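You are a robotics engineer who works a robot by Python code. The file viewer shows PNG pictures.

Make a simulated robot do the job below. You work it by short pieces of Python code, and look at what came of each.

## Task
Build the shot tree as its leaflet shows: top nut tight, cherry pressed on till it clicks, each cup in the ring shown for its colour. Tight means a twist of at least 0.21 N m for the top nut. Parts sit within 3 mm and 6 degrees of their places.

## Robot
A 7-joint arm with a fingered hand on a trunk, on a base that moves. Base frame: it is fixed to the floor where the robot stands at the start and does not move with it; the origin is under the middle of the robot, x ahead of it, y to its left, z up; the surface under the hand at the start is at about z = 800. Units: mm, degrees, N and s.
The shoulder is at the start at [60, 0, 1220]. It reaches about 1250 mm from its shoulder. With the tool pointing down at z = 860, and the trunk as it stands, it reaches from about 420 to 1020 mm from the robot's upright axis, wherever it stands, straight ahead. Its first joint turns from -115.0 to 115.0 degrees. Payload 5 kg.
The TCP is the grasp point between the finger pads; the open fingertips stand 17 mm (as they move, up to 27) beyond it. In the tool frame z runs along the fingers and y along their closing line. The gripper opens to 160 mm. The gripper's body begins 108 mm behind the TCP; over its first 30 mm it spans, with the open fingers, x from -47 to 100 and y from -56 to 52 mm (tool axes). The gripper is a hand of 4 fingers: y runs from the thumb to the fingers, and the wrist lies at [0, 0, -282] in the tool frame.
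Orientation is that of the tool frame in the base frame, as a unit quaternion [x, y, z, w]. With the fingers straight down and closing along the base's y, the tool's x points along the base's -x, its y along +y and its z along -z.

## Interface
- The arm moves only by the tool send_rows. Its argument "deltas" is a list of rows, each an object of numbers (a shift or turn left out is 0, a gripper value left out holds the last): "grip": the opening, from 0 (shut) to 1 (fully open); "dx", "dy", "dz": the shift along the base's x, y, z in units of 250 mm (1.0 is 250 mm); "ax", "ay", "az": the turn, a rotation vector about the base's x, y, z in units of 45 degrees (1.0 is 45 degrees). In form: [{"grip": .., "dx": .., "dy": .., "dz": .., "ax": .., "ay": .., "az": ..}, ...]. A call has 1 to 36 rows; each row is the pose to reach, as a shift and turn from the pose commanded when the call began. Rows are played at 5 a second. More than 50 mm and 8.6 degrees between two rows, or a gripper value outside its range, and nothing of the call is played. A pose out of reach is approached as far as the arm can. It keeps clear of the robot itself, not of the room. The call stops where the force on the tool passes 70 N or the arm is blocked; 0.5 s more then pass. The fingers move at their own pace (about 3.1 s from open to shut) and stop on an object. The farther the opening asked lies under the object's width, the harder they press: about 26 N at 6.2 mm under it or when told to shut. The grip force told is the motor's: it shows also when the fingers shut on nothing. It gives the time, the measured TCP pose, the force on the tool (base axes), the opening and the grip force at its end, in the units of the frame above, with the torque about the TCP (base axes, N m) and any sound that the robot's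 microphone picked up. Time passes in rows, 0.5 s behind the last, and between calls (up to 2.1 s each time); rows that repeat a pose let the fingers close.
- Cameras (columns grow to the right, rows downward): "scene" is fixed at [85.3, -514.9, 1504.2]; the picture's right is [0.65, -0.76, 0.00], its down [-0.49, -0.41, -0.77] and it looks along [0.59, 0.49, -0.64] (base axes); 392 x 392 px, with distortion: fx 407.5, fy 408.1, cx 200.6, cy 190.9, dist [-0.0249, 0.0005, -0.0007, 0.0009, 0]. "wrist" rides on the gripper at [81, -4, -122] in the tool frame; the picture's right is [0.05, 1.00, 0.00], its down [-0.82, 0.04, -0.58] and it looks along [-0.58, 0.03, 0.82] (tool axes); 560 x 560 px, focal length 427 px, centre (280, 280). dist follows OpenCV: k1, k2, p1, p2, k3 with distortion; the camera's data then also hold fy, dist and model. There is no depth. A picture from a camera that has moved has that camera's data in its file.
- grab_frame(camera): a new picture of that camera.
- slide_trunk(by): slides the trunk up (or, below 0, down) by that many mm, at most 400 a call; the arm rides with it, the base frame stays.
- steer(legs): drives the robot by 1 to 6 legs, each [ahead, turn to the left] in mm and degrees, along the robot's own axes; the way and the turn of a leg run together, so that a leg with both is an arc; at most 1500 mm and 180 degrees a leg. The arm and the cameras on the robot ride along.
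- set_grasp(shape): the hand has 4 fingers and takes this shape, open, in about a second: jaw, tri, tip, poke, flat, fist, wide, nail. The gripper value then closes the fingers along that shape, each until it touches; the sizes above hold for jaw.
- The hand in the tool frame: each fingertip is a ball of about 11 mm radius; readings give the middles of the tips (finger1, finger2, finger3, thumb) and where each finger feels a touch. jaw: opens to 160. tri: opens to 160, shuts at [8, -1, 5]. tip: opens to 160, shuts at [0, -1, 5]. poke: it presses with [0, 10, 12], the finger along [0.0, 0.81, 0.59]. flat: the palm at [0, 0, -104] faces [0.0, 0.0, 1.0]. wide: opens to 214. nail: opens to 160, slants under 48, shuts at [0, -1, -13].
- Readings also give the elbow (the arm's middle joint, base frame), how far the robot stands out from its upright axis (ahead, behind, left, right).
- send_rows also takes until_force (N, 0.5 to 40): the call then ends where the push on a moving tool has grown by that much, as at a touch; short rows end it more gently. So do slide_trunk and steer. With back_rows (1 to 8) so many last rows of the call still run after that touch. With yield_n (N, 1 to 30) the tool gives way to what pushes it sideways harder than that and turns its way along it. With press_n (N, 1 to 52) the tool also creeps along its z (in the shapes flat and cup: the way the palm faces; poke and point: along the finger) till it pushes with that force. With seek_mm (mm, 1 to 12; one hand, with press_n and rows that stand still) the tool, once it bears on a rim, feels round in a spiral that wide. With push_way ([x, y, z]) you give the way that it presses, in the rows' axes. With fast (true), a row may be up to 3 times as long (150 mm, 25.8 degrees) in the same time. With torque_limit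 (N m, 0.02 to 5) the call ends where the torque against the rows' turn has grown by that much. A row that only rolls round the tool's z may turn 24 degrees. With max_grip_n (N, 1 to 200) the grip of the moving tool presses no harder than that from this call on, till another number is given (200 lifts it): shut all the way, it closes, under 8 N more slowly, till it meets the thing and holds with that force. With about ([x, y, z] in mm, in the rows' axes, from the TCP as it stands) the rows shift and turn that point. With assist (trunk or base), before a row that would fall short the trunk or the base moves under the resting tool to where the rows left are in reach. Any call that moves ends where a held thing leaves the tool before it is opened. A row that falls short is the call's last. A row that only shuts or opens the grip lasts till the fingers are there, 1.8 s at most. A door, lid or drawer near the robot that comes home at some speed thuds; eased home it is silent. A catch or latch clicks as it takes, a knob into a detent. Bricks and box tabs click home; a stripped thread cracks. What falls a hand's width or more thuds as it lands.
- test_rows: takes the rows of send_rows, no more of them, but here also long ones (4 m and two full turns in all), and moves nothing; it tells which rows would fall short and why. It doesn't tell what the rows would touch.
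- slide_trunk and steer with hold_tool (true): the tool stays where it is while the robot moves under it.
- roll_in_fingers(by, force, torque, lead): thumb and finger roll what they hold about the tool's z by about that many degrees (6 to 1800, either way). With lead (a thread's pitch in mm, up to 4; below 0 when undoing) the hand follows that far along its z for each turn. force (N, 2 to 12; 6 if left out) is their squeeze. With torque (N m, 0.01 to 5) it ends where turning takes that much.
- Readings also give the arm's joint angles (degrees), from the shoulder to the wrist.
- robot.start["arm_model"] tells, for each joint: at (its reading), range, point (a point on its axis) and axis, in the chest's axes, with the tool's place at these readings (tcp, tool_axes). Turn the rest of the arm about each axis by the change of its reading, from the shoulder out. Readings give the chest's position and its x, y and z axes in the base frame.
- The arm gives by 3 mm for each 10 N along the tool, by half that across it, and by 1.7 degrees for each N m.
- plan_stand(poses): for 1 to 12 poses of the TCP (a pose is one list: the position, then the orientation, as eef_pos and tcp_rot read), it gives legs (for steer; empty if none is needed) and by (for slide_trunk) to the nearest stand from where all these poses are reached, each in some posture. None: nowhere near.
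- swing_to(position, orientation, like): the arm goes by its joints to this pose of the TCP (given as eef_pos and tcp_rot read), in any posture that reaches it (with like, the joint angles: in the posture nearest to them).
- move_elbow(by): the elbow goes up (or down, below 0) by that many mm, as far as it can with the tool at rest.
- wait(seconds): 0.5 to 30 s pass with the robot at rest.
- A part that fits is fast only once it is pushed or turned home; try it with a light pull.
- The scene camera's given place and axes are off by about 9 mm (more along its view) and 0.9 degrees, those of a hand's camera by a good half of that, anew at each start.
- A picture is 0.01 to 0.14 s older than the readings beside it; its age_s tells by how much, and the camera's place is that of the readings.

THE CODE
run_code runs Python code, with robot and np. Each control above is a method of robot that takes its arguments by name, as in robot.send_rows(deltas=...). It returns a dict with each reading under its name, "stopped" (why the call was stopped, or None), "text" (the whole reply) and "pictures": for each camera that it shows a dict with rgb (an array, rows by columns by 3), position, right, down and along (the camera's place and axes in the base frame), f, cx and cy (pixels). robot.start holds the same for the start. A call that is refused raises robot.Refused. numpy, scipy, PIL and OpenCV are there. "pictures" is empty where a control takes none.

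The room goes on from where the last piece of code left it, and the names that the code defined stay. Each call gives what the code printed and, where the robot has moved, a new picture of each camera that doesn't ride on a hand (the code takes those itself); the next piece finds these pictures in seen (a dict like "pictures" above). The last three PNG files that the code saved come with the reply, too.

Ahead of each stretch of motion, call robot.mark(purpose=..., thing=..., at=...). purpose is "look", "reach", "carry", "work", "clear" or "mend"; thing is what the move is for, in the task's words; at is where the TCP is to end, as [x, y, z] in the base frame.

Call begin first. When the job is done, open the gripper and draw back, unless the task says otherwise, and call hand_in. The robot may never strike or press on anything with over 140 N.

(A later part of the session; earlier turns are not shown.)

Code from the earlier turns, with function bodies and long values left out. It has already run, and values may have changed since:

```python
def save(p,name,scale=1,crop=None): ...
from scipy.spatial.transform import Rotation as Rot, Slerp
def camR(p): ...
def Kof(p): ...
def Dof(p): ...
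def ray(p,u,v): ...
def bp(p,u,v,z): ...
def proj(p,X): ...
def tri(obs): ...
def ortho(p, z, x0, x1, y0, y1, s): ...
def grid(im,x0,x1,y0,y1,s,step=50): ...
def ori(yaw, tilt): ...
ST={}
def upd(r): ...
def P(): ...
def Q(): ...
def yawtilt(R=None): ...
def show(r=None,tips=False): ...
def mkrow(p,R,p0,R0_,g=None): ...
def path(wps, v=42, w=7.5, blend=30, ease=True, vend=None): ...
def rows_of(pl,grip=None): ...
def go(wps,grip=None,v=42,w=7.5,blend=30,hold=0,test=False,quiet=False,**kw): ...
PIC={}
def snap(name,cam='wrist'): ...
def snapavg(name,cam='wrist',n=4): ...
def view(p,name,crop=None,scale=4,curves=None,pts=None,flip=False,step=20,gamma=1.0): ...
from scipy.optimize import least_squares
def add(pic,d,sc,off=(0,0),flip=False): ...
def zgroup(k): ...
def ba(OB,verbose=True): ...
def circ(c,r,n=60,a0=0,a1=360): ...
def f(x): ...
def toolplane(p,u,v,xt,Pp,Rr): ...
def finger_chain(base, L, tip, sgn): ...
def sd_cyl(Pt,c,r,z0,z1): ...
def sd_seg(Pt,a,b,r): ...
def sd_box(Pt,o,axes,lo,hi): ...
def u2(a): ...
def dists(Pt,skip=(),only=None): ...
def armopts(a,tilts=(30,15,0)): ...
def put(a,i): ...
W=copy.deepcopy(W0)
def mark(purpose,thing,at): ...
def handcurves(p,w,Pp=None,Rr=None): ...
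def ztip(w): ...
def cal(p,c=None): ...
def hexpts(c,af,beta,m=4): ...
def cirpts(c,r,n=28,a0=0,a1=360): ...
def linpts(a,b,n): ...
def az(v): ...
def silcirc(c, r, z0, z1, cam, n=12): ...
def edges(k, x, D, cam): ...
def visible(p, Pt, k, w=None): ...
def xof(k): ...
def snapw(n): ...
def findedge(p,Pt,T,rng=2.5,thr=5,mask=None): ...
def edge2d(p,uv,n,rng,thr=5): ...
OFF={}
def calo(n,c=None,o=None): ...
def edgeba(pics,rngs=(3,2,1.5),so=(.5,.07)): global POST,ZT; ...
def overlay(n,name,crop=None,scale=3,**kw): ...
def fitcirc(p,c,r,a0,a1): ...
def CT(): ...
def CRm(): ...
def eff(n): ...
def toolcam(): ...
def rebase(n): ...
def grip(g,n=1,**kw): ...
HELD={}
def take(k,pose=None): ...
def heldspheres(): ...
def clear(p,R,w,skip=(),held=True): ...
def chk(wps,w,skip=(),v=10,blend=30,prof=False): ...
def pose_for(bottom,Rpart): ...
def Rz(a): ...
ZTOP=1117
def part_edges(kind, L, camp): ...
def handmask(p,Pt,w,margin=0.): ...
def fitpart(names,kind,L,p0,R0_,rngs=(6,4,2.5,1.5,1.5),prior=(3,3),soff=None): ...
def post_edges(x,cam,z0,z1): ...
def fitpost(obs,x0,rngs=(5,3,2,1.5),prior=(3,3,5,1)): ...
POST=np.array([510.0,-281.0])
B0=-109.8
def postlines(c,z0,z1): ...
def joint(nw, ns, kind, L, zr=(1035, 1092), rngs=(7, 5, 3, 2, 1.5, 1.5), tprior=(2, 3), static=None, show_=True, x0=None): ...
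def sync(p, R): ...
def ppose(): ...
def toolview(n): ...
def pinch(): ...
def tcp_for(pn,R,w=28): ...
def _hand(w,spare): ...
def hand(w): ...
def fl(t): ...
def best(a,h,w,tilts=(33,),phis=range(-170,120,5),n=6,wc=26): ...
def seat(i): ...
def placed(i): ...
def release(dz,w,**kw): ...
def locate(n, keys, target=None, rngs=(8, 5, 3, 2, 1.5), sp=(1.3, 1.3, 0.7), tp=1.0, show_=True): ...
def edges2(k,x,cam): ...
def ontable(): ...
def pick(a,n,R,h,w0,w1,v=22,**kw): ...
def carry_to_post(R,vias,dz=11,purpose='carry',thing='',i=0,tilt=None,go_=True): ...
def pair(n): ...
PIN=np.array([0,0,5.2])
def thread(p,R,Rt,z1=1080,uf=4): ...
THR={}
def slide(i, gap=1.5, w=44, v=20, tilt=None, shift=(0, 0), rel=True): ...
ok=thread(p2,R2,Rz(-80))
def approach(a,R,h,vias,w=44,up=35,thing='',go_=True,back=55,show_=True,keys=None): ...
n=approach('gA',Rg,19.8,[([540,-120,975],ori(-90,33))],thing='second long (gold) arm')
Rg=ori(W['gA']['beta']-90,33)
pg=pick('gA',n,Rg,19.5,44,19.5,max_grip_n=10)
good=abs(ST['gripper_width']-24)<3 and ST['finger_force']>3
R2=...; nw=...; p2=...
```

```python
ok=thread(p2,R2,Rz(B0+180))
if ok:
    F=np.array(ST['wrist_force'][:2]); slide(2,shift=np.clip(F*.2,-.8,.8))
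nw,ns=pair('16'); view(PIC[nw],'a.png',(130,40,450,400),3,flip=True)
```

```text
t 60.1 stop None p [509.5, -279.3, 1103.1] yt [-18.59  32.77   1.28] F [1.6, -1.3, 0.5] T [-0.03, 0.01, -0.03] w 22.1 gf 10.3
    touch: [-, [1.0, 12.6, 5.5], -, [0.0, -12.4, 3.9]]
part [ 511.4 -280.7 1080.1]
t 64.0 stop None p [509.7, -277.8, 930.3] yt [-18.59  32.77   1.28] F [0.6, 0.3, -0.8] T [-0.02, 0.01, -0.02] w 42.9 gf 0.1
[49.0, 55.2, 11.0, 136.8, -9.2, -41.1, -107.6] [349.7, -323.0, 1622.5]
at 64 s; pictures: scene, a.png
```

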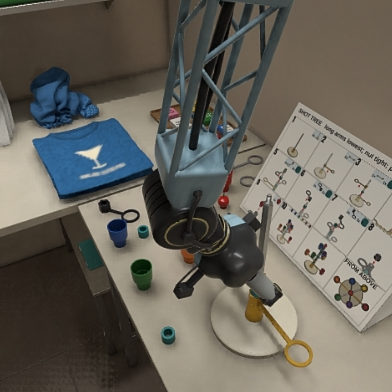

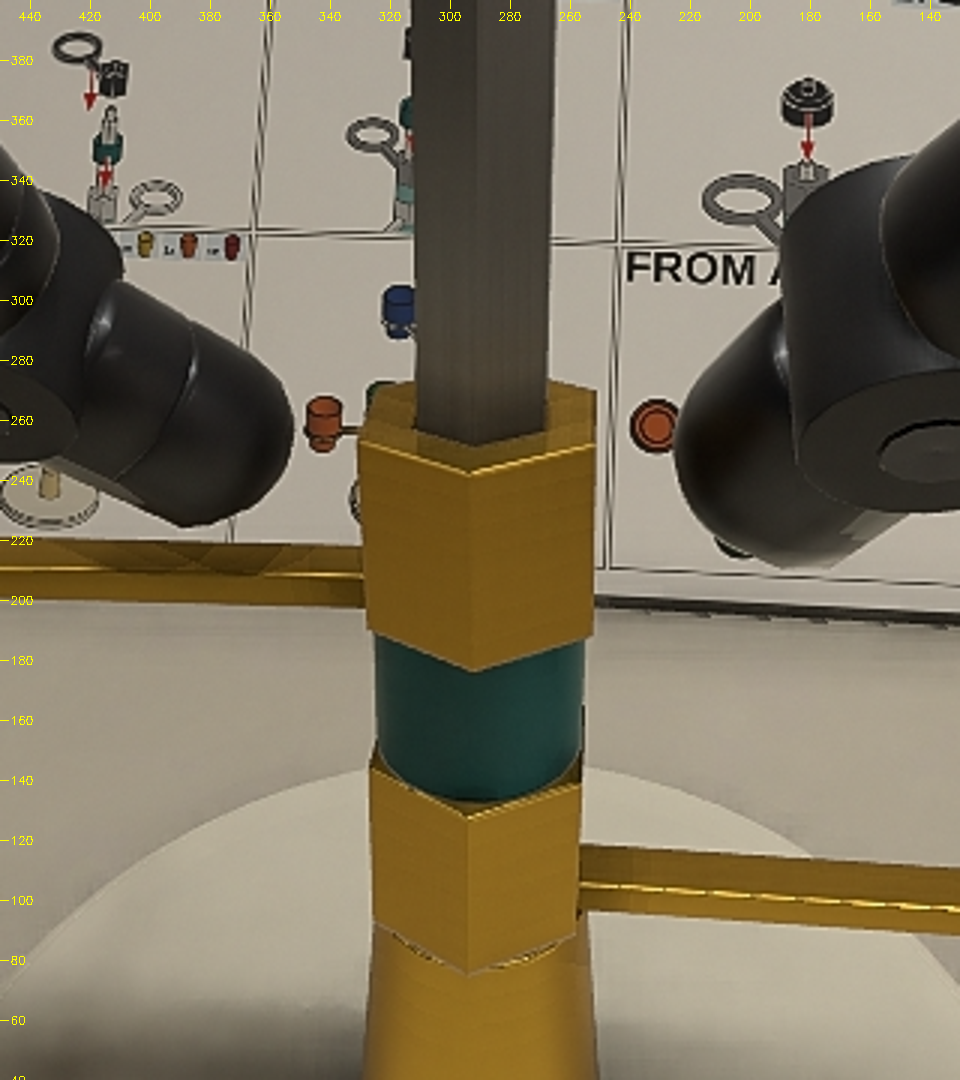

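```python
for ph in list(range(-125,-70,5))+[10,20,30,40]:
    R=ori(ph,33); p=tcp_for(W['S5']['p']+[0,0,17],R); print(ph,clear(p,R,44,('S5',)),clear(p,R,26,('S5',)))
approach('S5',ori(-90,33),17,[([425,-215,965],ori(-55,33))],go_=False)
approach('S5',ori(30,33),17,[([430,-230,950],ori(10,33))],go_=False)
```

```text
-125 (-8.3, 'base') (-14.6, 'base')
-120 (-8.3, 'base') (-14.6, 'base')
-115 (-8.3, 'base') (-13.5, 'base')
-110 (-6.0, 'base') (-4.3, 'base')
-105 (0.3, 'green') (0.3, 'green')
-100 (3.1, 'green') (3.1, 'green')
-95 (10.4, 'green') (10.4, 'green')
-90 (19.9, 'green') (18.1, 'base')
-85 (15.0, 'green') (15.2, 'green')
-80 (10.8, 'green') (11.7, 'green')
-75 (5.6, 'green') (6.9, 'green')
10 (26.3, 'green') (22.4, 'green')
20 (44.3, 'base') (41.7, 'green')
30 (37.4, 'base') (42.4, 'base')
40 (31.6, 'base') (37.4, 'base')
grasp [ 370.  -180.3  821.5] (19.9, 'green') (18.1, 'base')
clearances [('gA', (3.9, [507.0, -277.0, 934.0])), ('post', (13.8, [497.0, -274.0, 951.0])), ('S5', (26.1, [370.0, -180.0, 857.0]))]
13 would fall short: row 4, 5, 6, 7, 8, 9, 10, 11 (row 4: joint 4 at its end (1 is at the shoulder); short by 12.0 mm and 5.0 degrees; another posture of the arm reaches the last pose; with assist the robot looks for a place from which the rows are in reach)
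fingertips at the last pose, as now bent (base frame): [[489.0, -149.0, 848.0], [401.0, -184.0, 850.0], [494.0, -198.0, 884.0], [335.0, -183.0, 852.0]]
grasp [ 367.5 -184.6  821.5] (37.4, 'base') (42.4, 'base')
clearances [('gA', (3.8, [507.0, -277.0, 934.0])), ('post', (13.8, [497.0, -274.0, 951.0])), ('S5', (26.1, [368.0, -185.0, 857.0]))]
10 every row is in reach
fingertips at the last pose, as now bent (base frame): [[279.0, -97.0, 848.0], [353.0, -156.0, 850.0], [318.0, -69.0, 884.0], [386.0, -214.0, 852.0]]
at 64 s; pictures: scene
```

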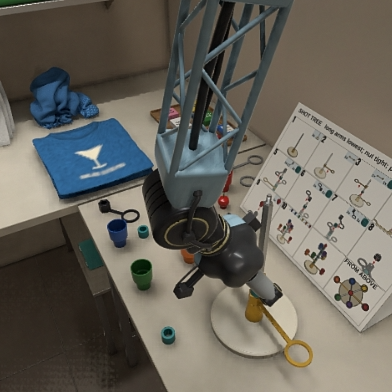

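```python
def chk(wps,w,skip=(),v=10,blend=30,prof=False):
    pl=path(wps,v=v,w=2,blend=blend); m=[(clear(p,R,w(s) if callable(w) else w,skip),np.round(p).tolist()) for p,R,s in pl]
    by={}
    for (d,k),p in m:
        if k not in by or d<by[k][0]: by[k]=(d,p)
    sh=np.array([60,0,ST['chest position'][2]]); d=[np.linalg.norm(p+R.apply([0,0,-282])-sh) for p,R,s in pl]
    print('clearances',sorted(by.items(),key=lambda z:z[1][0])[:4],'wrist dist',round(min(d)),round(max(d)))
def go(wps,grip=None,v=42,w=7.5,blend=30,hold=0,test=False,quiet=False,**kw):
    pl=path(wps,v,w,blend); pl+= [pl[-1]]*hold
    rows=rows_of(pl,grip)
    if test:
        t=robot.test_rows(deltas=rows[-36:])['text'].split('\n')[0]; print(len(rows),t); return t.startswith('every row')
    assert len(rows)<=36,len(rows)
    r=upd(robot.send_rows(deltas=rows,**kw))
    if not quiet: show(r)
    return r
def approach(a,R,h,vias,w=44,up=35,thing='',go_=True,back=55,show_=True,keys=None,up2=40):
    pg=tcp_for(W[a]['p']+[0,0,h],R); print('grasp',np.round(pg,1),clear(pg,R,w,(a,)),clear(pg,R,26,(a,)))
    wp=([(P()-Q().apply([0,0,back]),Q())] if back else [])+list(vias)+[(pg+[0,0,up+up2],R),(pg+[0,0,up],R)]
    chk(wp,w); ok=go(wp,test=True)
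    if not(go_ and ok): return
    mark('reach',thing,pg); go(wp,grip=w/160); print(ST['joint angles'],ST['elbow'])
    n='wa'+a; snapw(n)
    locate(n,keys or [k for k in ontable() if W[k]['kind']!='cup'],a,rngs=(10,7,5,3,2,1.5),tp=.7,show_=show_); return n
def carry_to_post(R,vias,dz=11,purpose='carry',thing='',i=0,tilt=None,go_=True):
    pt,Rt=pose_for(np.r_[POST,ZTOP+dz],R); print('to',np.round(pt,1),yawtilt(Rt))
    last=vias[-1][0]; d=np.r_[(np.array(last)-pt)[:2],0]; d/=np.linalg.norm(d)
    wp=list(vias)+[(pt+d*40+[0,0,14],Rt),(pt,Rt)]
    chk(wp,26); ok=go(wp,test=True)
    if not(go_ and ok): return False
    mark(purpose,thing,pt-[0,0,ZTOP+dz-seat(i)])
    r=go(wp); print(ST['joint angles'],ST['elbow']); return r['stopped'] is None
approach('S5',ori(-90,33),17,[([450,-225,950],ori(-62,33))],go_=False,back=45)
approach('S5',ori(-90,33),17,[([455,-235,955],ori(-60,33)),([395,-190,935],ori(-88,33))],go_=False,back=45,up2=25)
```

```text
grasp [ 370.  -180.3  821.5] (19.9, 'green') (18.1, 'base')
clearances [('gA', (3.9, [507.0, -277.0, 934.0])), ('post', (13.8, [497.0, -274.0, 951.0])), ('S5', (26.1, [370.0, -180.0, 857.0]))] wrist dist 370 430
13 every row is in reach
grasp [ 370.  -180.3  821.5] (19.9, 'green') (18.1, 'base')
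clearances [('gA', (3.9, [507.0, -277.0, 934.0])), ('post', (13.9, [497.0, -274.0, 951.0])), ('S5', (26.1, [370.0, -180.0, 857.0]))] wrist dist 372 430
14 every row is in reach
at 64 s; pictures: scene
```

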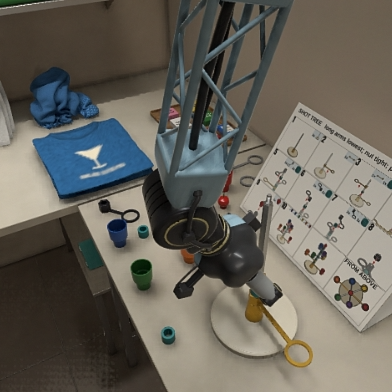

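```python
Rg=ori(-90,33)
n=approach('S5',Rg,17,[([450,-225,950],ori(-62,33))],back=45,thing='second spacer',keys=['S5','base'])
```

```text
grasp [ 370.  -180.3  821.5] (19.9, 'green') (18.1, 'base')
clearances [('gA', (3.9, [507.0, -277.0, 934.0])), ('post', (13.8, [497.0, -274.0, 951.0])), ('S5', (26.1, [370.0, -180.0, 857.0]))] wrist dist 370 430
13 every row is in reach
t 67.1 stop None p [370.1, -180.1, 855.0] yt [-8.992e+01  3.320e+01 -2.000e-02] F [0.0, -0.1, 0.3] T [0.0, 0.0, -0.02] w 43.1 gf 0.0
[31.4, 72.0, 21.5, 139.2, 56.5, -65.3, -68.7] [482.8, -240.7, 1485.0]
cam [-0.97 -0.31 -0.47 -0.03  0.   -0.01] target [ 0.19  0.09 -0.  ] {'S5': (100, 0.14)}
at 67 s; pictures: scene, a.png
```

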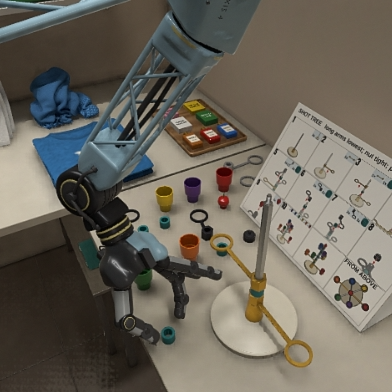

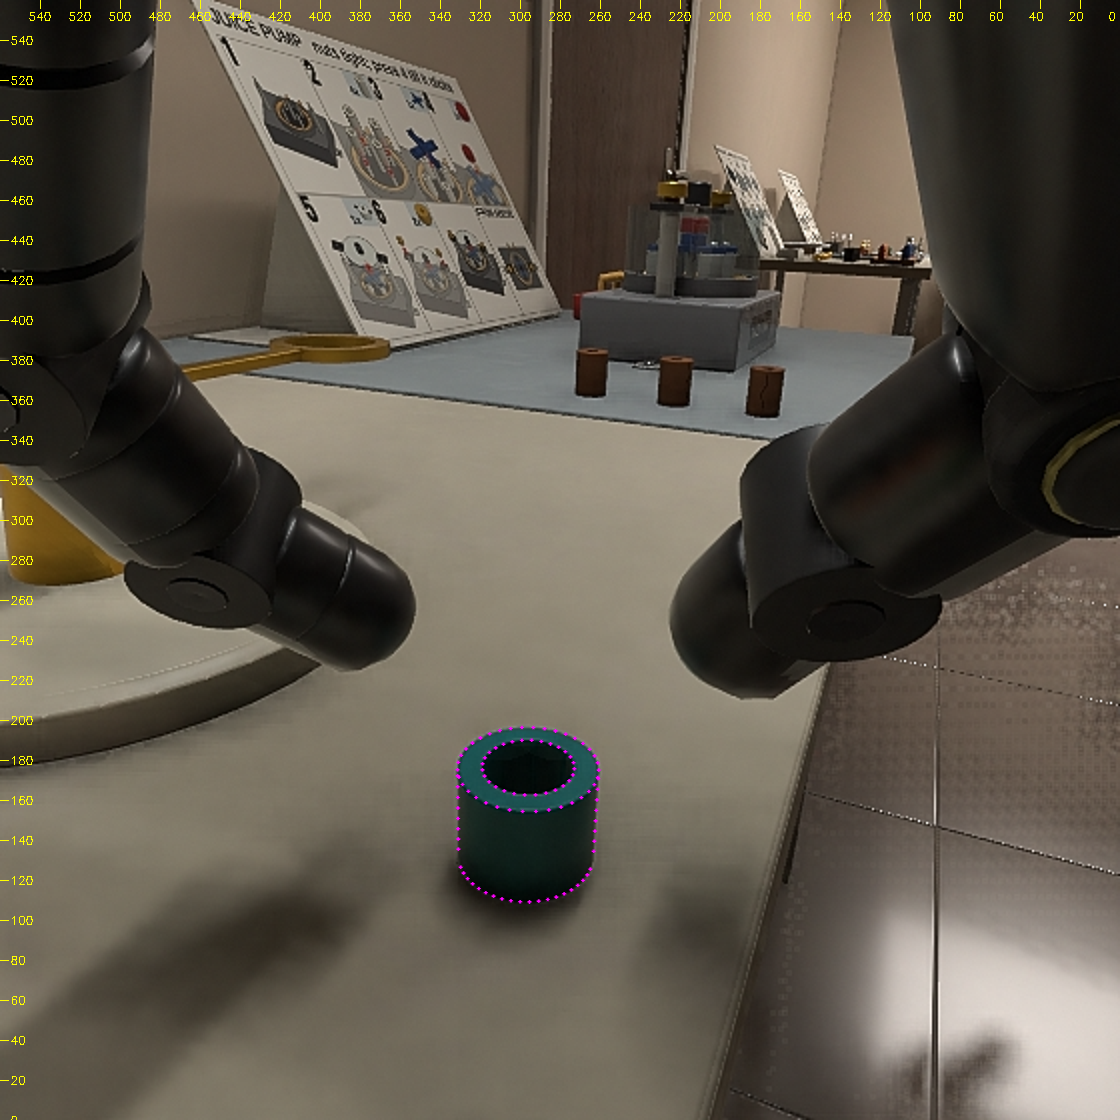

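```python
pg=pick('S5',n,Rg,17,44,21.5,max_grip_n=10)
def isgood(w=24): return abs(ST['gripper_width']-w)<3.5 and ST['finger_force']>3 and ST['stopped'] is None
if isgood():
    take('S5',(pg,Rg)); HELD['t']=HELD['t']+[0,0,-1.5]
    if carry_to_post(Rz(-90),[(P()+[8,0,95],Q()),([445,-200,1030],ori(-90,33)),([470,-215,1135],ori(-90,33))],thing='second spacer',i=3):
        nw,ns=pair('17'); p2,R2,x=joint(nw,ns,'sp',0)
```

```text
rebase by [-1.95 -1.34 -0.63]
step [  2.    1.2 -32.9] (19.8, 'green') (18.1, 'base')
t 69.8 stop None p [371.8, -180.1, 822.8] yt [-8.998e+01  3.295e+01  8.000e-02] F [-0.2, -0.5, 0.9] T [0.02, -0.08, 0.0] w 22.9 gf 8.4
    touch: [[35.2, 112.8, 3.5], [0.5, 11.4, 5.5], -, [-0.8, -13.4, 4.0]]
   tips [[30.2, 111.8, -3.7], [1.2, 18.5, 5.1], [-30.1, 111.9, -5.3], [0.7, -22.7, 4.8]] J [30.9, 75.9, 20.3, 136.2, 54.6, -65.7, -68.0]
to [ 510.  -279.  1148.1] [-90.  33.   0.]
clearances [('post', (7.0, [510.0, -279.0, 1148.0])), ('gA', (21.0, [390.0, -183.0, 935.0])), ('green', (22.3, [372.0, -180.0, 828.0]))] wrist dist 385 467
12 every row is in reach
t 72.7 stop None p [508.5, -280.0, 1148.4] yt [-8.992e+01  3.285e+01 -2.000e-02] F [-0.2, 1.0, 0.4] T [-0.01, 0.03, 0.01] w 20.8 gf 1.4
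    touch: [-, [1.5, 12.6, 5.9], -, [-0.9, -13.4, 4.8]]
[45.1, 30.7, 33.9, 132.5, 98.1, -48.5, -124.1] [280.1, -185.0, 1780.6]
in hand [ 1.4  -0.19  0.92  1.47 -0.35 -0.83] cam [-0.89 -2.05 -1.43  0.08  0.07  0.01] [(88, 0.18), (48, 0.15)] 40
part [ 507.33 -282.36 1124.31] off post [-2.67 -1.36] ypr [-90.07  -0.15  -1.71] tcp-reading [-0.97 -1.09 -2.45]
at 73 s; pictures: scene, a.png, b.png
```

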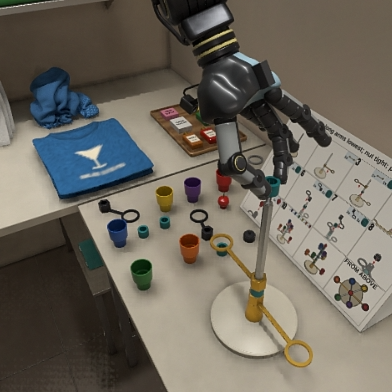

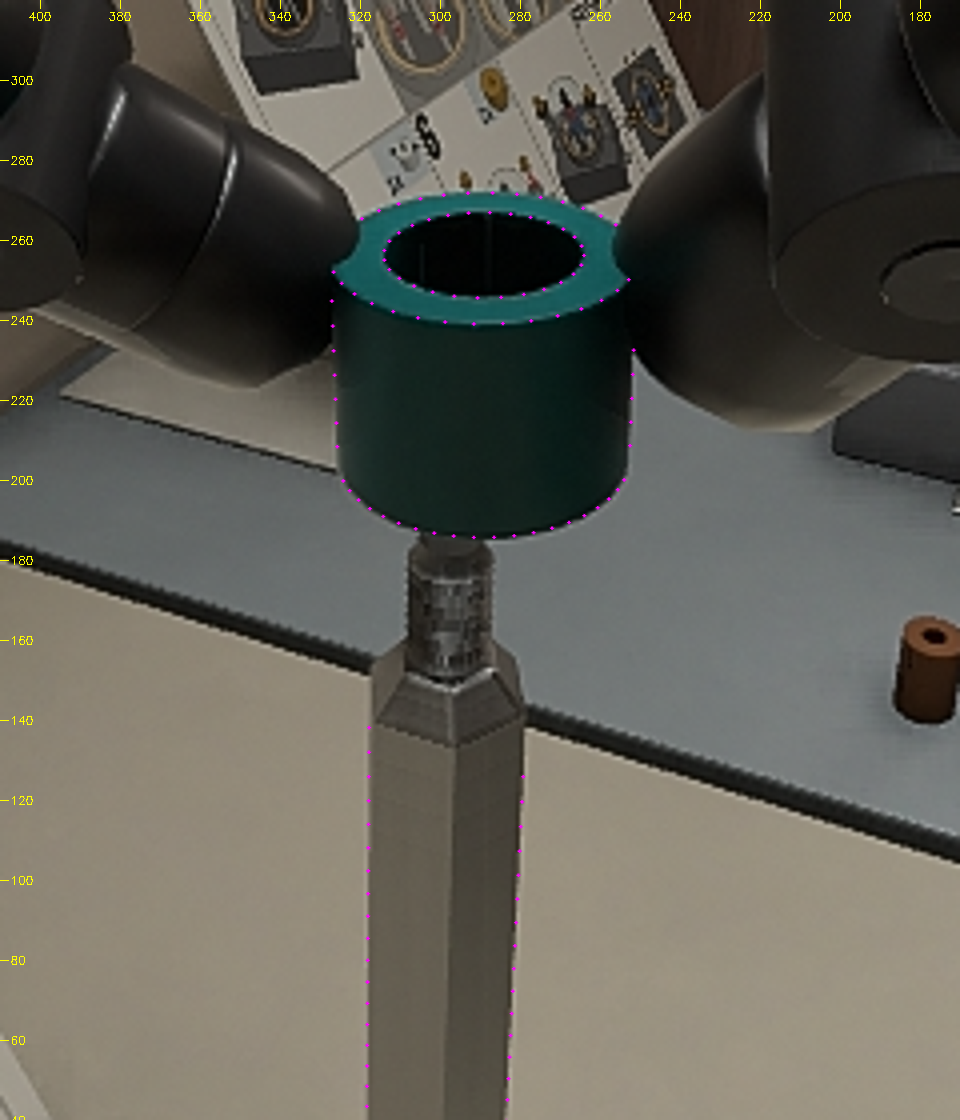

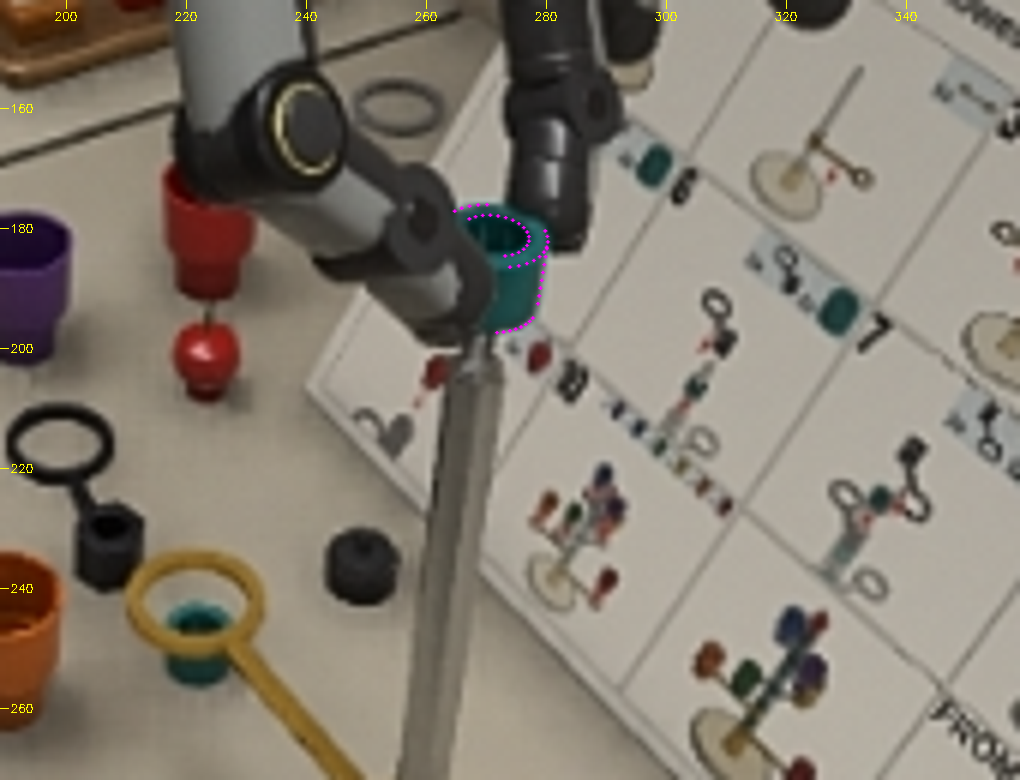

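```python
ok=thread(p2,R2,Rot.from_rotvec(.5*(Rz(-90)*R2.inv()).as_rotvec())*R2)
if ok:
    F=np.array(ST['wrist_force'][:2]); slide(3,shift=np.clip(F*.2,-.8,.8))
nw,ns=pair('18'); view(PIC[nw],'a.png',(130,40,450,400),3,flip=True)
```

```text
t 75.0 stop None p [510.8, -276.2, 1102.9] yt [-89.95  32.95   0.75] F [0.8, 0.5, 0.7] T [0.02, 0.0, 0.02] w 20.0 gf 0.7
    touch: [-, [0.5, 12.0, 6.1], -, [-0.6, -13.2, 5.8]]
part [ 510.  -278.6 1078.8]
t 78.5 stop None p [511.8, -278.2, 953.1] yt [-89.95  32.95   0.75] F [-0.4, 0.1, -0.4] T [0.0, 0.02, -0.02] w 44.2 gf 0.0
[38.5, 55.1, 24.9, 128.1, 72.7, -52.1, -98.6] [409.1, -254.2, 1623.4]
at 78 s; pictures: scene, a.png
```

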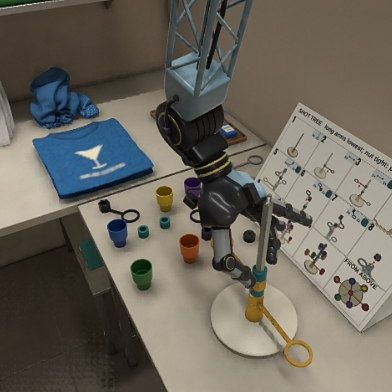

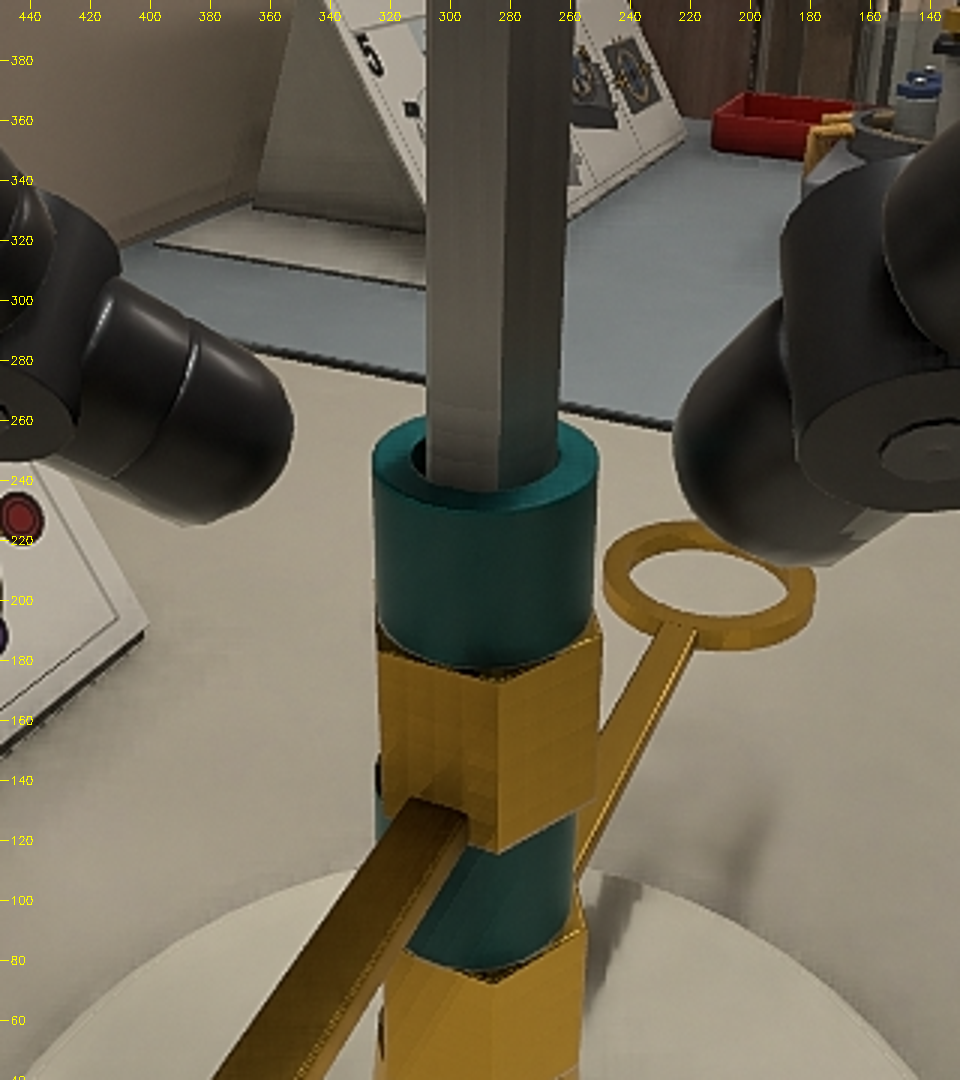

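```python
Rg=ori(W['eA']['beta']-90,33)
n=approach('eA',Rg,19,[([600,-100,1000],ori(-96,33)),([800,45,945],Rg)],back=45,thing='first middle (grey) arm',go_=False)
```

```text
grasp [874.9  65.3 823.5] (30.3, 'red') (32.3, 'tray')
clearances [('S5', (7.7, [512.0, -275.0, 957.0])), ('post', (15.3, [512.0, -264.0, 974.0])), ('eA', (23.4, [875.0, 65.0, 859.0])), ('red', (28.8, [875.0, 65.0, 869.0]))] wrist dist 487 928
16 every row is in reach
at 78 s; pictures: scene
```

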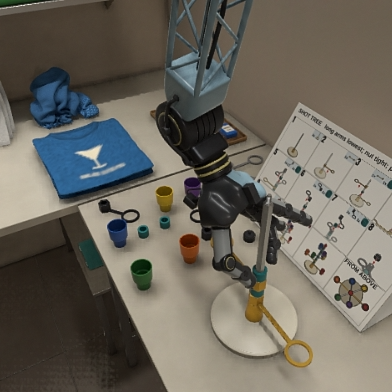

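```python
Rg=ori(W['eA']['beta']-90+2,31)
print(go([(tcp_for(W['eA']['p']+[0,0,19],Rg),Rg)],test=True))
n=approach('eA',Rg,19,[([600,-100,1000],ori(-96,33)),([800,45,945],Rg)],back=45,thing='first middle (grey) arm',keys=['eA','eB'])
```

```text
14 every row is in reach
True
grasp [874.8  65.2 823.6] (29.6, 'red') (33.3, 'red')
clearances [('S5', (7.7, [512.0, -275.0, 957.0])), ('post', (15.3, [512.0, -264.0, 974.0])), ('eA', (23.4, [875.0, 65.0, 859.0])), ('red', (28.0, [875.0, 65.0, 869.0]))] wrist dist 487 918
16 every row is in reach
t 82.2 stop None p [874.1, 66.3, 859.2] yt [-105.15   30.97   -0.19] F [-0.3, 0.7, -0.4] T [0.01, -0.02, 0.01] w 44.2 gf 0.0
[0.4, 90.0, 38.0, 45.7, 111.1, -80.2, -124.9] [558.3, 22.9, 1336.2]
cam [ 0.26 -1.29 -2.44 -0.23 -0.06  0.08] target [ 0.16  0.3  -0.33] {'eA': (124, 0.25), 'eB': (62, 0.31)}
at 82 s; pictures: scene, a.png
```

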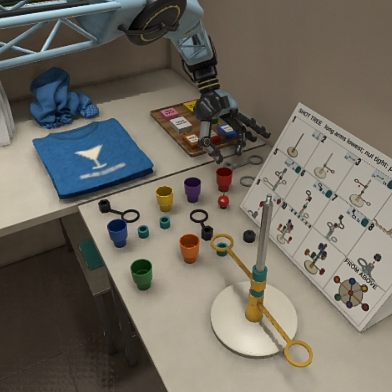

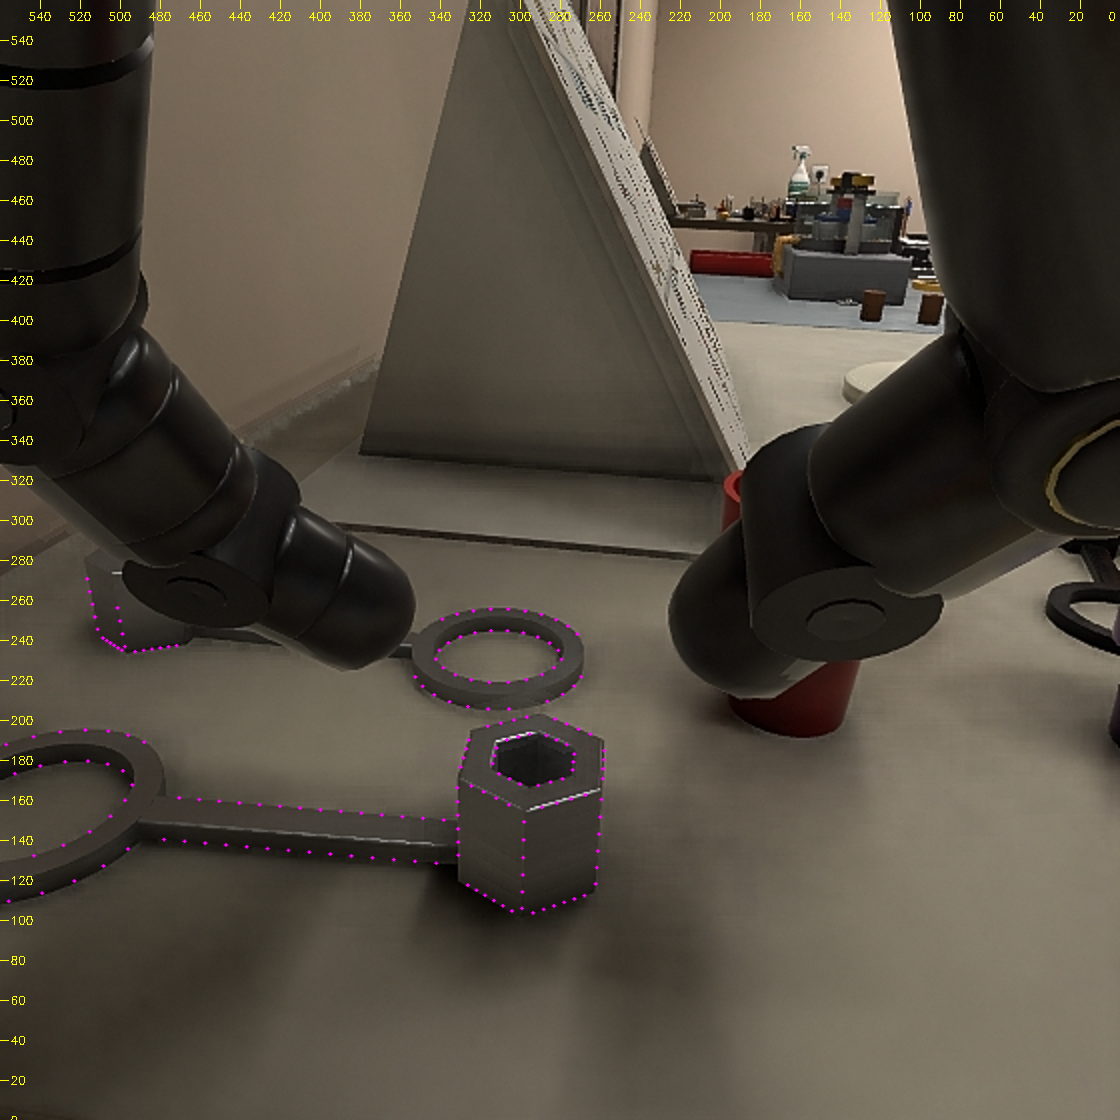

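```python
pg=pick('eA',n,Rg,19,44,18.5,max_grip_n=10)
if isgood():
    take('eA',(pg,Rg)); HELD['t']=HELD['t']+[0,0,-1.]
    if carry_to_post(Rz(B0+60),[(P()+[0,0,90],Q()),([680,-30,1090],ori(-122,31))],thing='first middle (grey) arm',i=4):
        nw,ns=pair('19'); p2,R2,x=joint(nw,ns,'arm',100.3)
```

```text
rebase by [-0.34 -1.23 -1.44]
step [  1.2   0.4 -34.2] (29.9, 'red') (33.6, 'red')
t 84.6 stop None p [875.0, 65.9, 826.0] yt [-1.052e+02  3.086e+01 -1.000e-01] F [0.8, 0.4, -1.1] T [-0.01, -0.02, -0.02] w 25.1 gf 9.8
    touch: [-, [0.4, 12.1, 5.1], -, [0.0, -14.5, 3.9]]
   tips [[29.3, 113.2, -4.8], [0.7, 20.1, 5.0], [-30.4, 113.8, -5.9], [-0.1, -24.0, 3.1]] J [-0.8, 93.6, 37.9, 41.3, 110.5, -79.4, -126.0]
to [ 511.6 -279.5 1150.6] [-137.47   31.     -0.  ]
clearances [('post', (7.0, [512.0, -280.0, 1151.0])), ('red', (33.1, [875.0, 66.0, 841.0])), ('leaf', (36.7, [757.0, 8.0, 1021.0]))] wrist dist 588 927
18 every row is in reach
t 88.8 stop None p [512.8, -278.4, 1149.5] yt [-137.26   30.82    0.15] F [0.0, 0.9, -1.9] T [-0.02, 0.01, 0.0] w 24.7 gf 9.8
    touch: [-, [-0.4, 13.7, 4.9], -, [-0.4, -13.5, 3.9]]
[50.6, 41.1, 41.4, 115.3, 124.1, -68.8, -106.3] [307.0, -255.0, 1724.2]
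in hand [ 0.95  0.31  1.23 -0.07 -0.38  1.45] cam [-6.11  4.56 -1.46  0.07 -0.1   3.5 ] [(93, 0.52), (107, 0.26)] 40
part [ 510.68 -281.45 1123.92] off post [ 0.68 -0.45] ypr [-47.35  -0.96  -0.08] tcp-reading [-1.09 -1.44 -1.43]
at 89 s; pictures: scene, a.png, b.png
```

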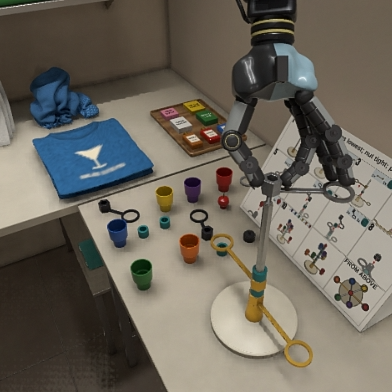

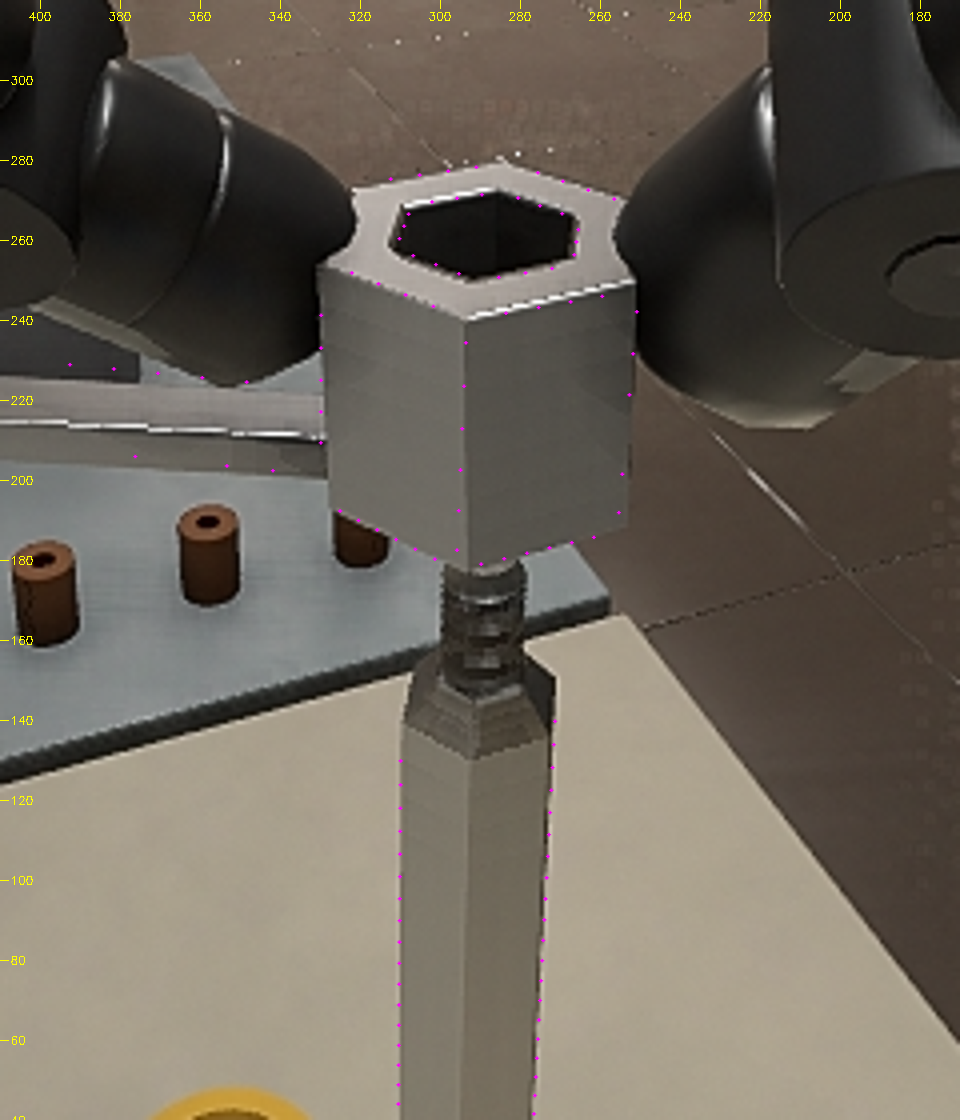

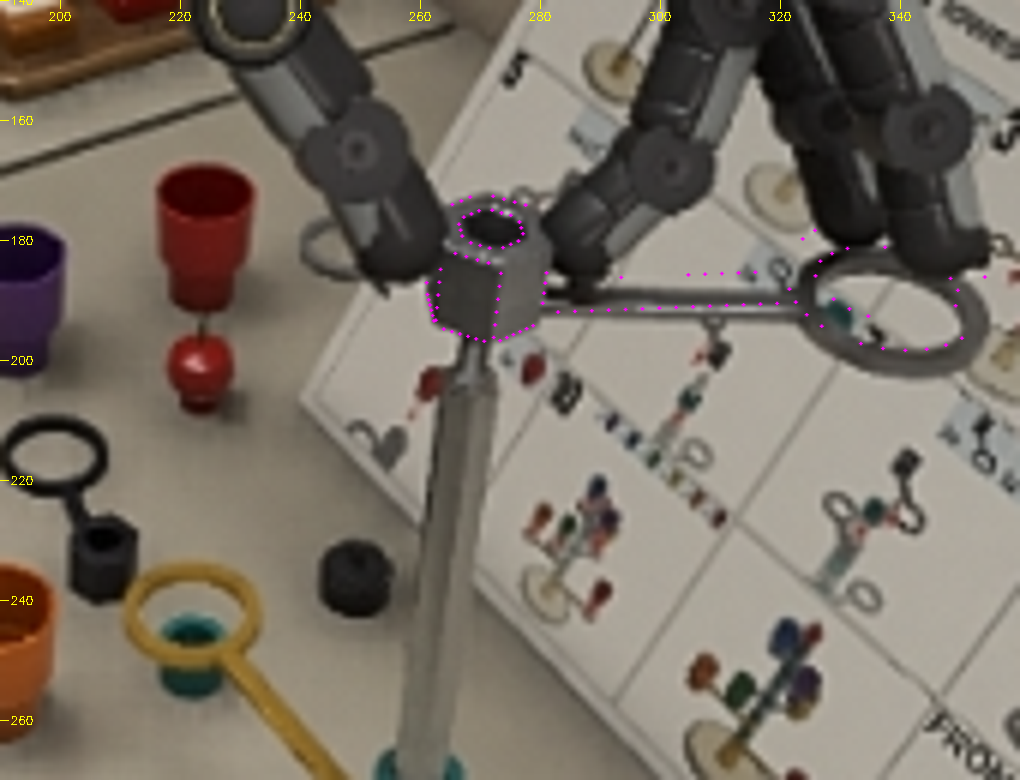

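```python
def rob(r,c): return np.sign(r)*c*np.sqrt(np.log1p((r/c)**2))
def joint(nw,ns,kind,L,zr=(1035,1092),rngs=(7,5,3,2,1.5,1.5),tprior=(2,3),static=None,show_=True,x0=None,quiet=False):
    x=np.zeros(12) if x0 is None else x0.copy(); cs=calo(ns) if ns else None
    def un(x):
        OFF[nw]=x[6:]; pe,Re=eff(nw); return pe+Re.apply(HELD['t']+x[:3]),Re*Rot.from_rotvec(np.radians(x[3:6]))*HELD['R'],calo(nw)
    for rng in rngs:
        p,R,cw=un(x); M=[]; tot=0
        for c in [cw]+([cs] if ns else []):
            sc='dist' in c; E,T=part_edges(kind,L,R.inv().apply(c['position']-p)); Pt=p+R.apply(E)
            q,n,ok=findedge(c,Pt,R.apply(T),max(1.2,rng*.45) if sc else rng,6 if sc else 3); ok&=handmask(c,Pt,c.get('w',26),3 if sc else .5); M.append((sc,E[ok],q[ok],n[ok]))
        Pt,T=static(cw) if static else postlines(cw,*zr); q,n,ok=findedge(cw,Pt,T,rng,3); ok&=handmask(cw,Pt,cw.get('w',26),2); S=(Pt[ok],q[ok],n[ok])
        def f(x):
            p,R,cw=un(x)
            r=np.r_[np.concatenate([((proj(cs if sc else cw,p+R.apply(E))-q)*n).sum(1)/(.4 if sc else .7) for sc,E,q,n in M]),((proj(cw,S[0])-S[1])*S[2]).sum(1)/.7]
            return np.r_[rob(r,max(1,rng*.5)),x[:3]/tprior[0],x[3:6]/tprior[1],x[6:9]/[1.2,1.2,.8],x[9:]/.12]
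        s=least_squares(f,x,max_nfev=15); x=s.x
    p,R,cw=un(x); r=s.fun; i=0; st=[]; score=float(np.exp(-r[:-12]**2).sum()-.5*(r[-12:]**2).sum())
    if quiet: return score,x
    for m in M: st.append((len(m[1]),round(float(np.median(np.abs(r[i:i+len(m[1])]))*(.4 if m[0] else .7)),2) if len(m[1]) else 0)); i+=len(m[1])
    print('in hand',np.round(x[:6],2),'cam',np.round(x[6:],2),st,len(S[0]),'score',round(score))
    print('part',np.round(p,2),'off post',np.round(p[:2]-POST,2),'ypr',np.round(R.as_euler('ZYX',degrees=True),2),'tcp-reading',np.round(eff(nw)[0]-P(),2))
    if show_:
        uv=np.vstack([proj(cw,p+R.apply(M[0][1])),proj(cw,S[0])]); view(PIC[nw],'a.png',(140,20,440,320),3.4,pts=uv,flip=True)
        if ns:
            uv=proj(cs,p+R.apply(M[1][1])) if len(M[1][1]) else np.zeros((1,2)); c0=proj(cs,p)[0].astype(int); view(PIC[ns],'b.png',(c0[0]-80,c0[1]-50,min(392,c0[0]+90),c0[1]+80),6,pts=uv)
    return p,R,x
def jointm(nw,ns,kind,L,starts=None,**kw):
    res=[]
    for s_ in starts or [(0,0,0),(3,0,0),(-3,0,0),(0,0,3),(0,0,-3),(0,4,0),(0,-4,0)]:
        x0=np.zeros(12); x0[3:6]=s_
        # turn about the pinch, not the part's foot
        x0[:3]=Rot.from_rotvec(np.radians(s_)).apply(HELD['t']-PIN)-(HELD['t']-PIN)
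        res.append(joint(nw,ns,kind,L,x0=x0,quiet=True,**kw))
    print([round(r[0]) for r in res]); x=max(res,key=lambda r:r[0])[1]; kw['rngs']=(2,1.5)
    return joint(nw,ns,kind,L,x0=x,**kw)
p2,R2,x=jointm(nw,ns,'arm',100.3)
```

```text
[166, 230, 141, 158, 191, 172, 166]
in hand [ 0.58 -0.4   1.75  1.88 -0.64 -0.26] cam [-1.1  -1.51 -0.29 -0.02  0.01  0.06] [(121, 0.3), (127, 0.14)] 40 score 230
part [ 508.91 -282.26 1125.17] off post [-1.09 -1.26] ypr [-50.33   1.59  -0.61] tcp-reading [-1.8  -2.4   0.07]
at 89 s; pictures: a.png, b.png
```

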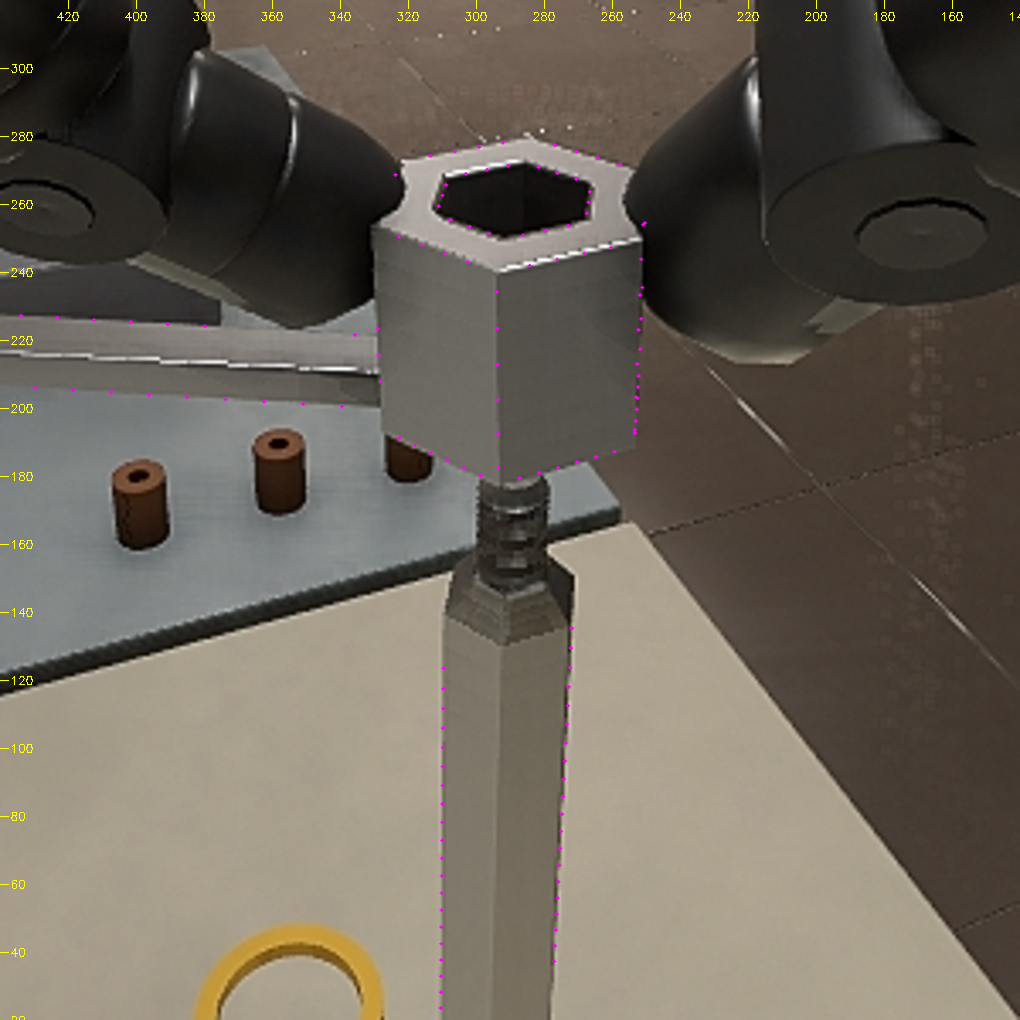

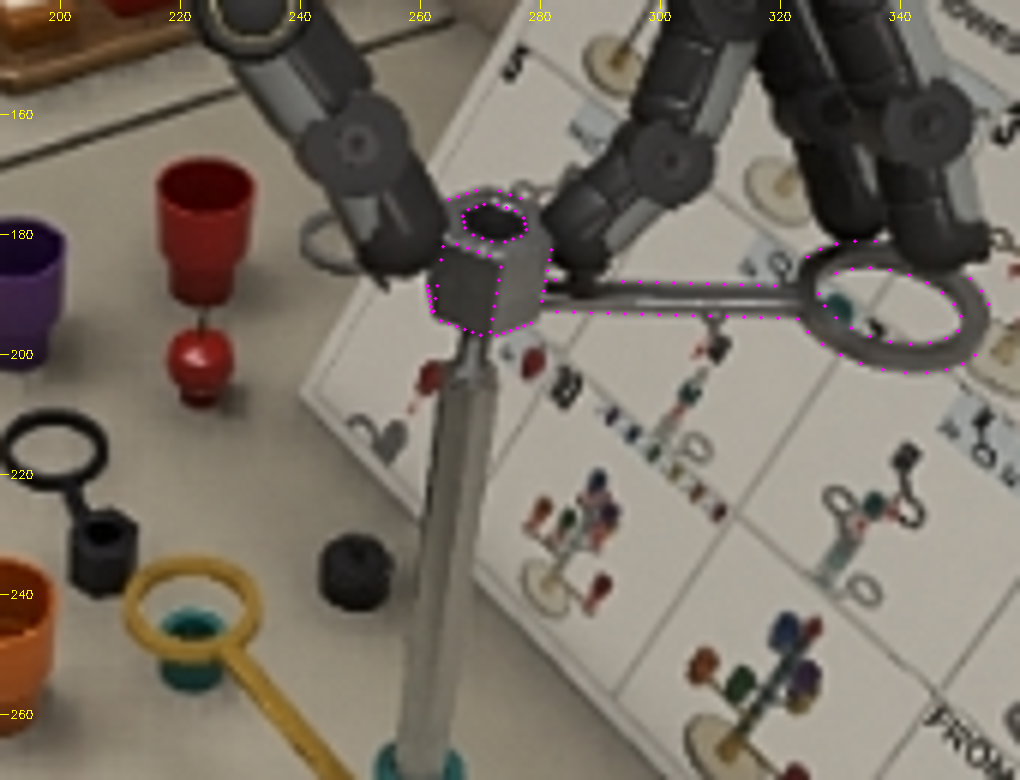

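```python
def slide(i,gap=1.5,w=44,v=20,tilt=None,shift=(0,0),rel=True):
    hz=ppose()[0][2]; dz=hz-seat(i)-gap; pn=pinch()+np.r_[shift,0]
    Rn=Q() if tilt is None else Rot.from_rotvec(-np.radians(tilt-yawtilt()[1])*Q().apply([0,1,0]))*Q()
    wp=[(tcp_for(pn-[0,0,dz],Rn),Rn)]
    if tilt is not None: wp=[(tcp_for(pn-[0,0,min(70,dz*.7)],Rn),Rn)]+wp; print(yawtilt(Rn))
    pl=path(wp,v=v,w=4,blend=3); rows=rows_of(pl)
    if rel: rows.append(dict(rows[-1],grip=w/160))
    r=upd(robot.send_rows(deltas=rows)); show(r); print(ST['joint angles'],ST['elbow'])
    if rel: placed(i)
    return r
ok=thread(p2,R2,Rz(B0+60))
if ok:
    F=np.array(ST['wrist_force'][:2]); slide(4,shift=np.clip(F*.2,-.8,.8),tilt=max(32,yawtilt()[1]))
nw,ns=pair('20'); view(PIC[nw],'a.png',(130,40,450,400),3,flip=True)
```

```text
t 91.0 stop None p [512.8, -277.6, 1104.4] yt [-136.73   30.48    1.68] F [-0.3, 0.1, -0.7] T [0.0, 0.01, 0.02] w 24.7 gf 9.8
    touch: [-, [0.2, 12.8, 5.6], -, [0.1, -13.3, 4.3]]
part [ 509.5 -281.9 1080. ]
[-136.73   32.      1.68]
t 94.3 stop None p [513.0, -276.6, 974.4] yt [-136.99   31.96    1.94] F [-0.9, -0.7, 0.4] T [0.03, 0.03, 0.0] w 45.1 gf 0.0
[42.7, 57.6, 31.4, 113.1, 109.8, -60.9, -91.6] [398.4, -282.5, 1606.5]
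at 94 s; pictures: scene, a.png
```

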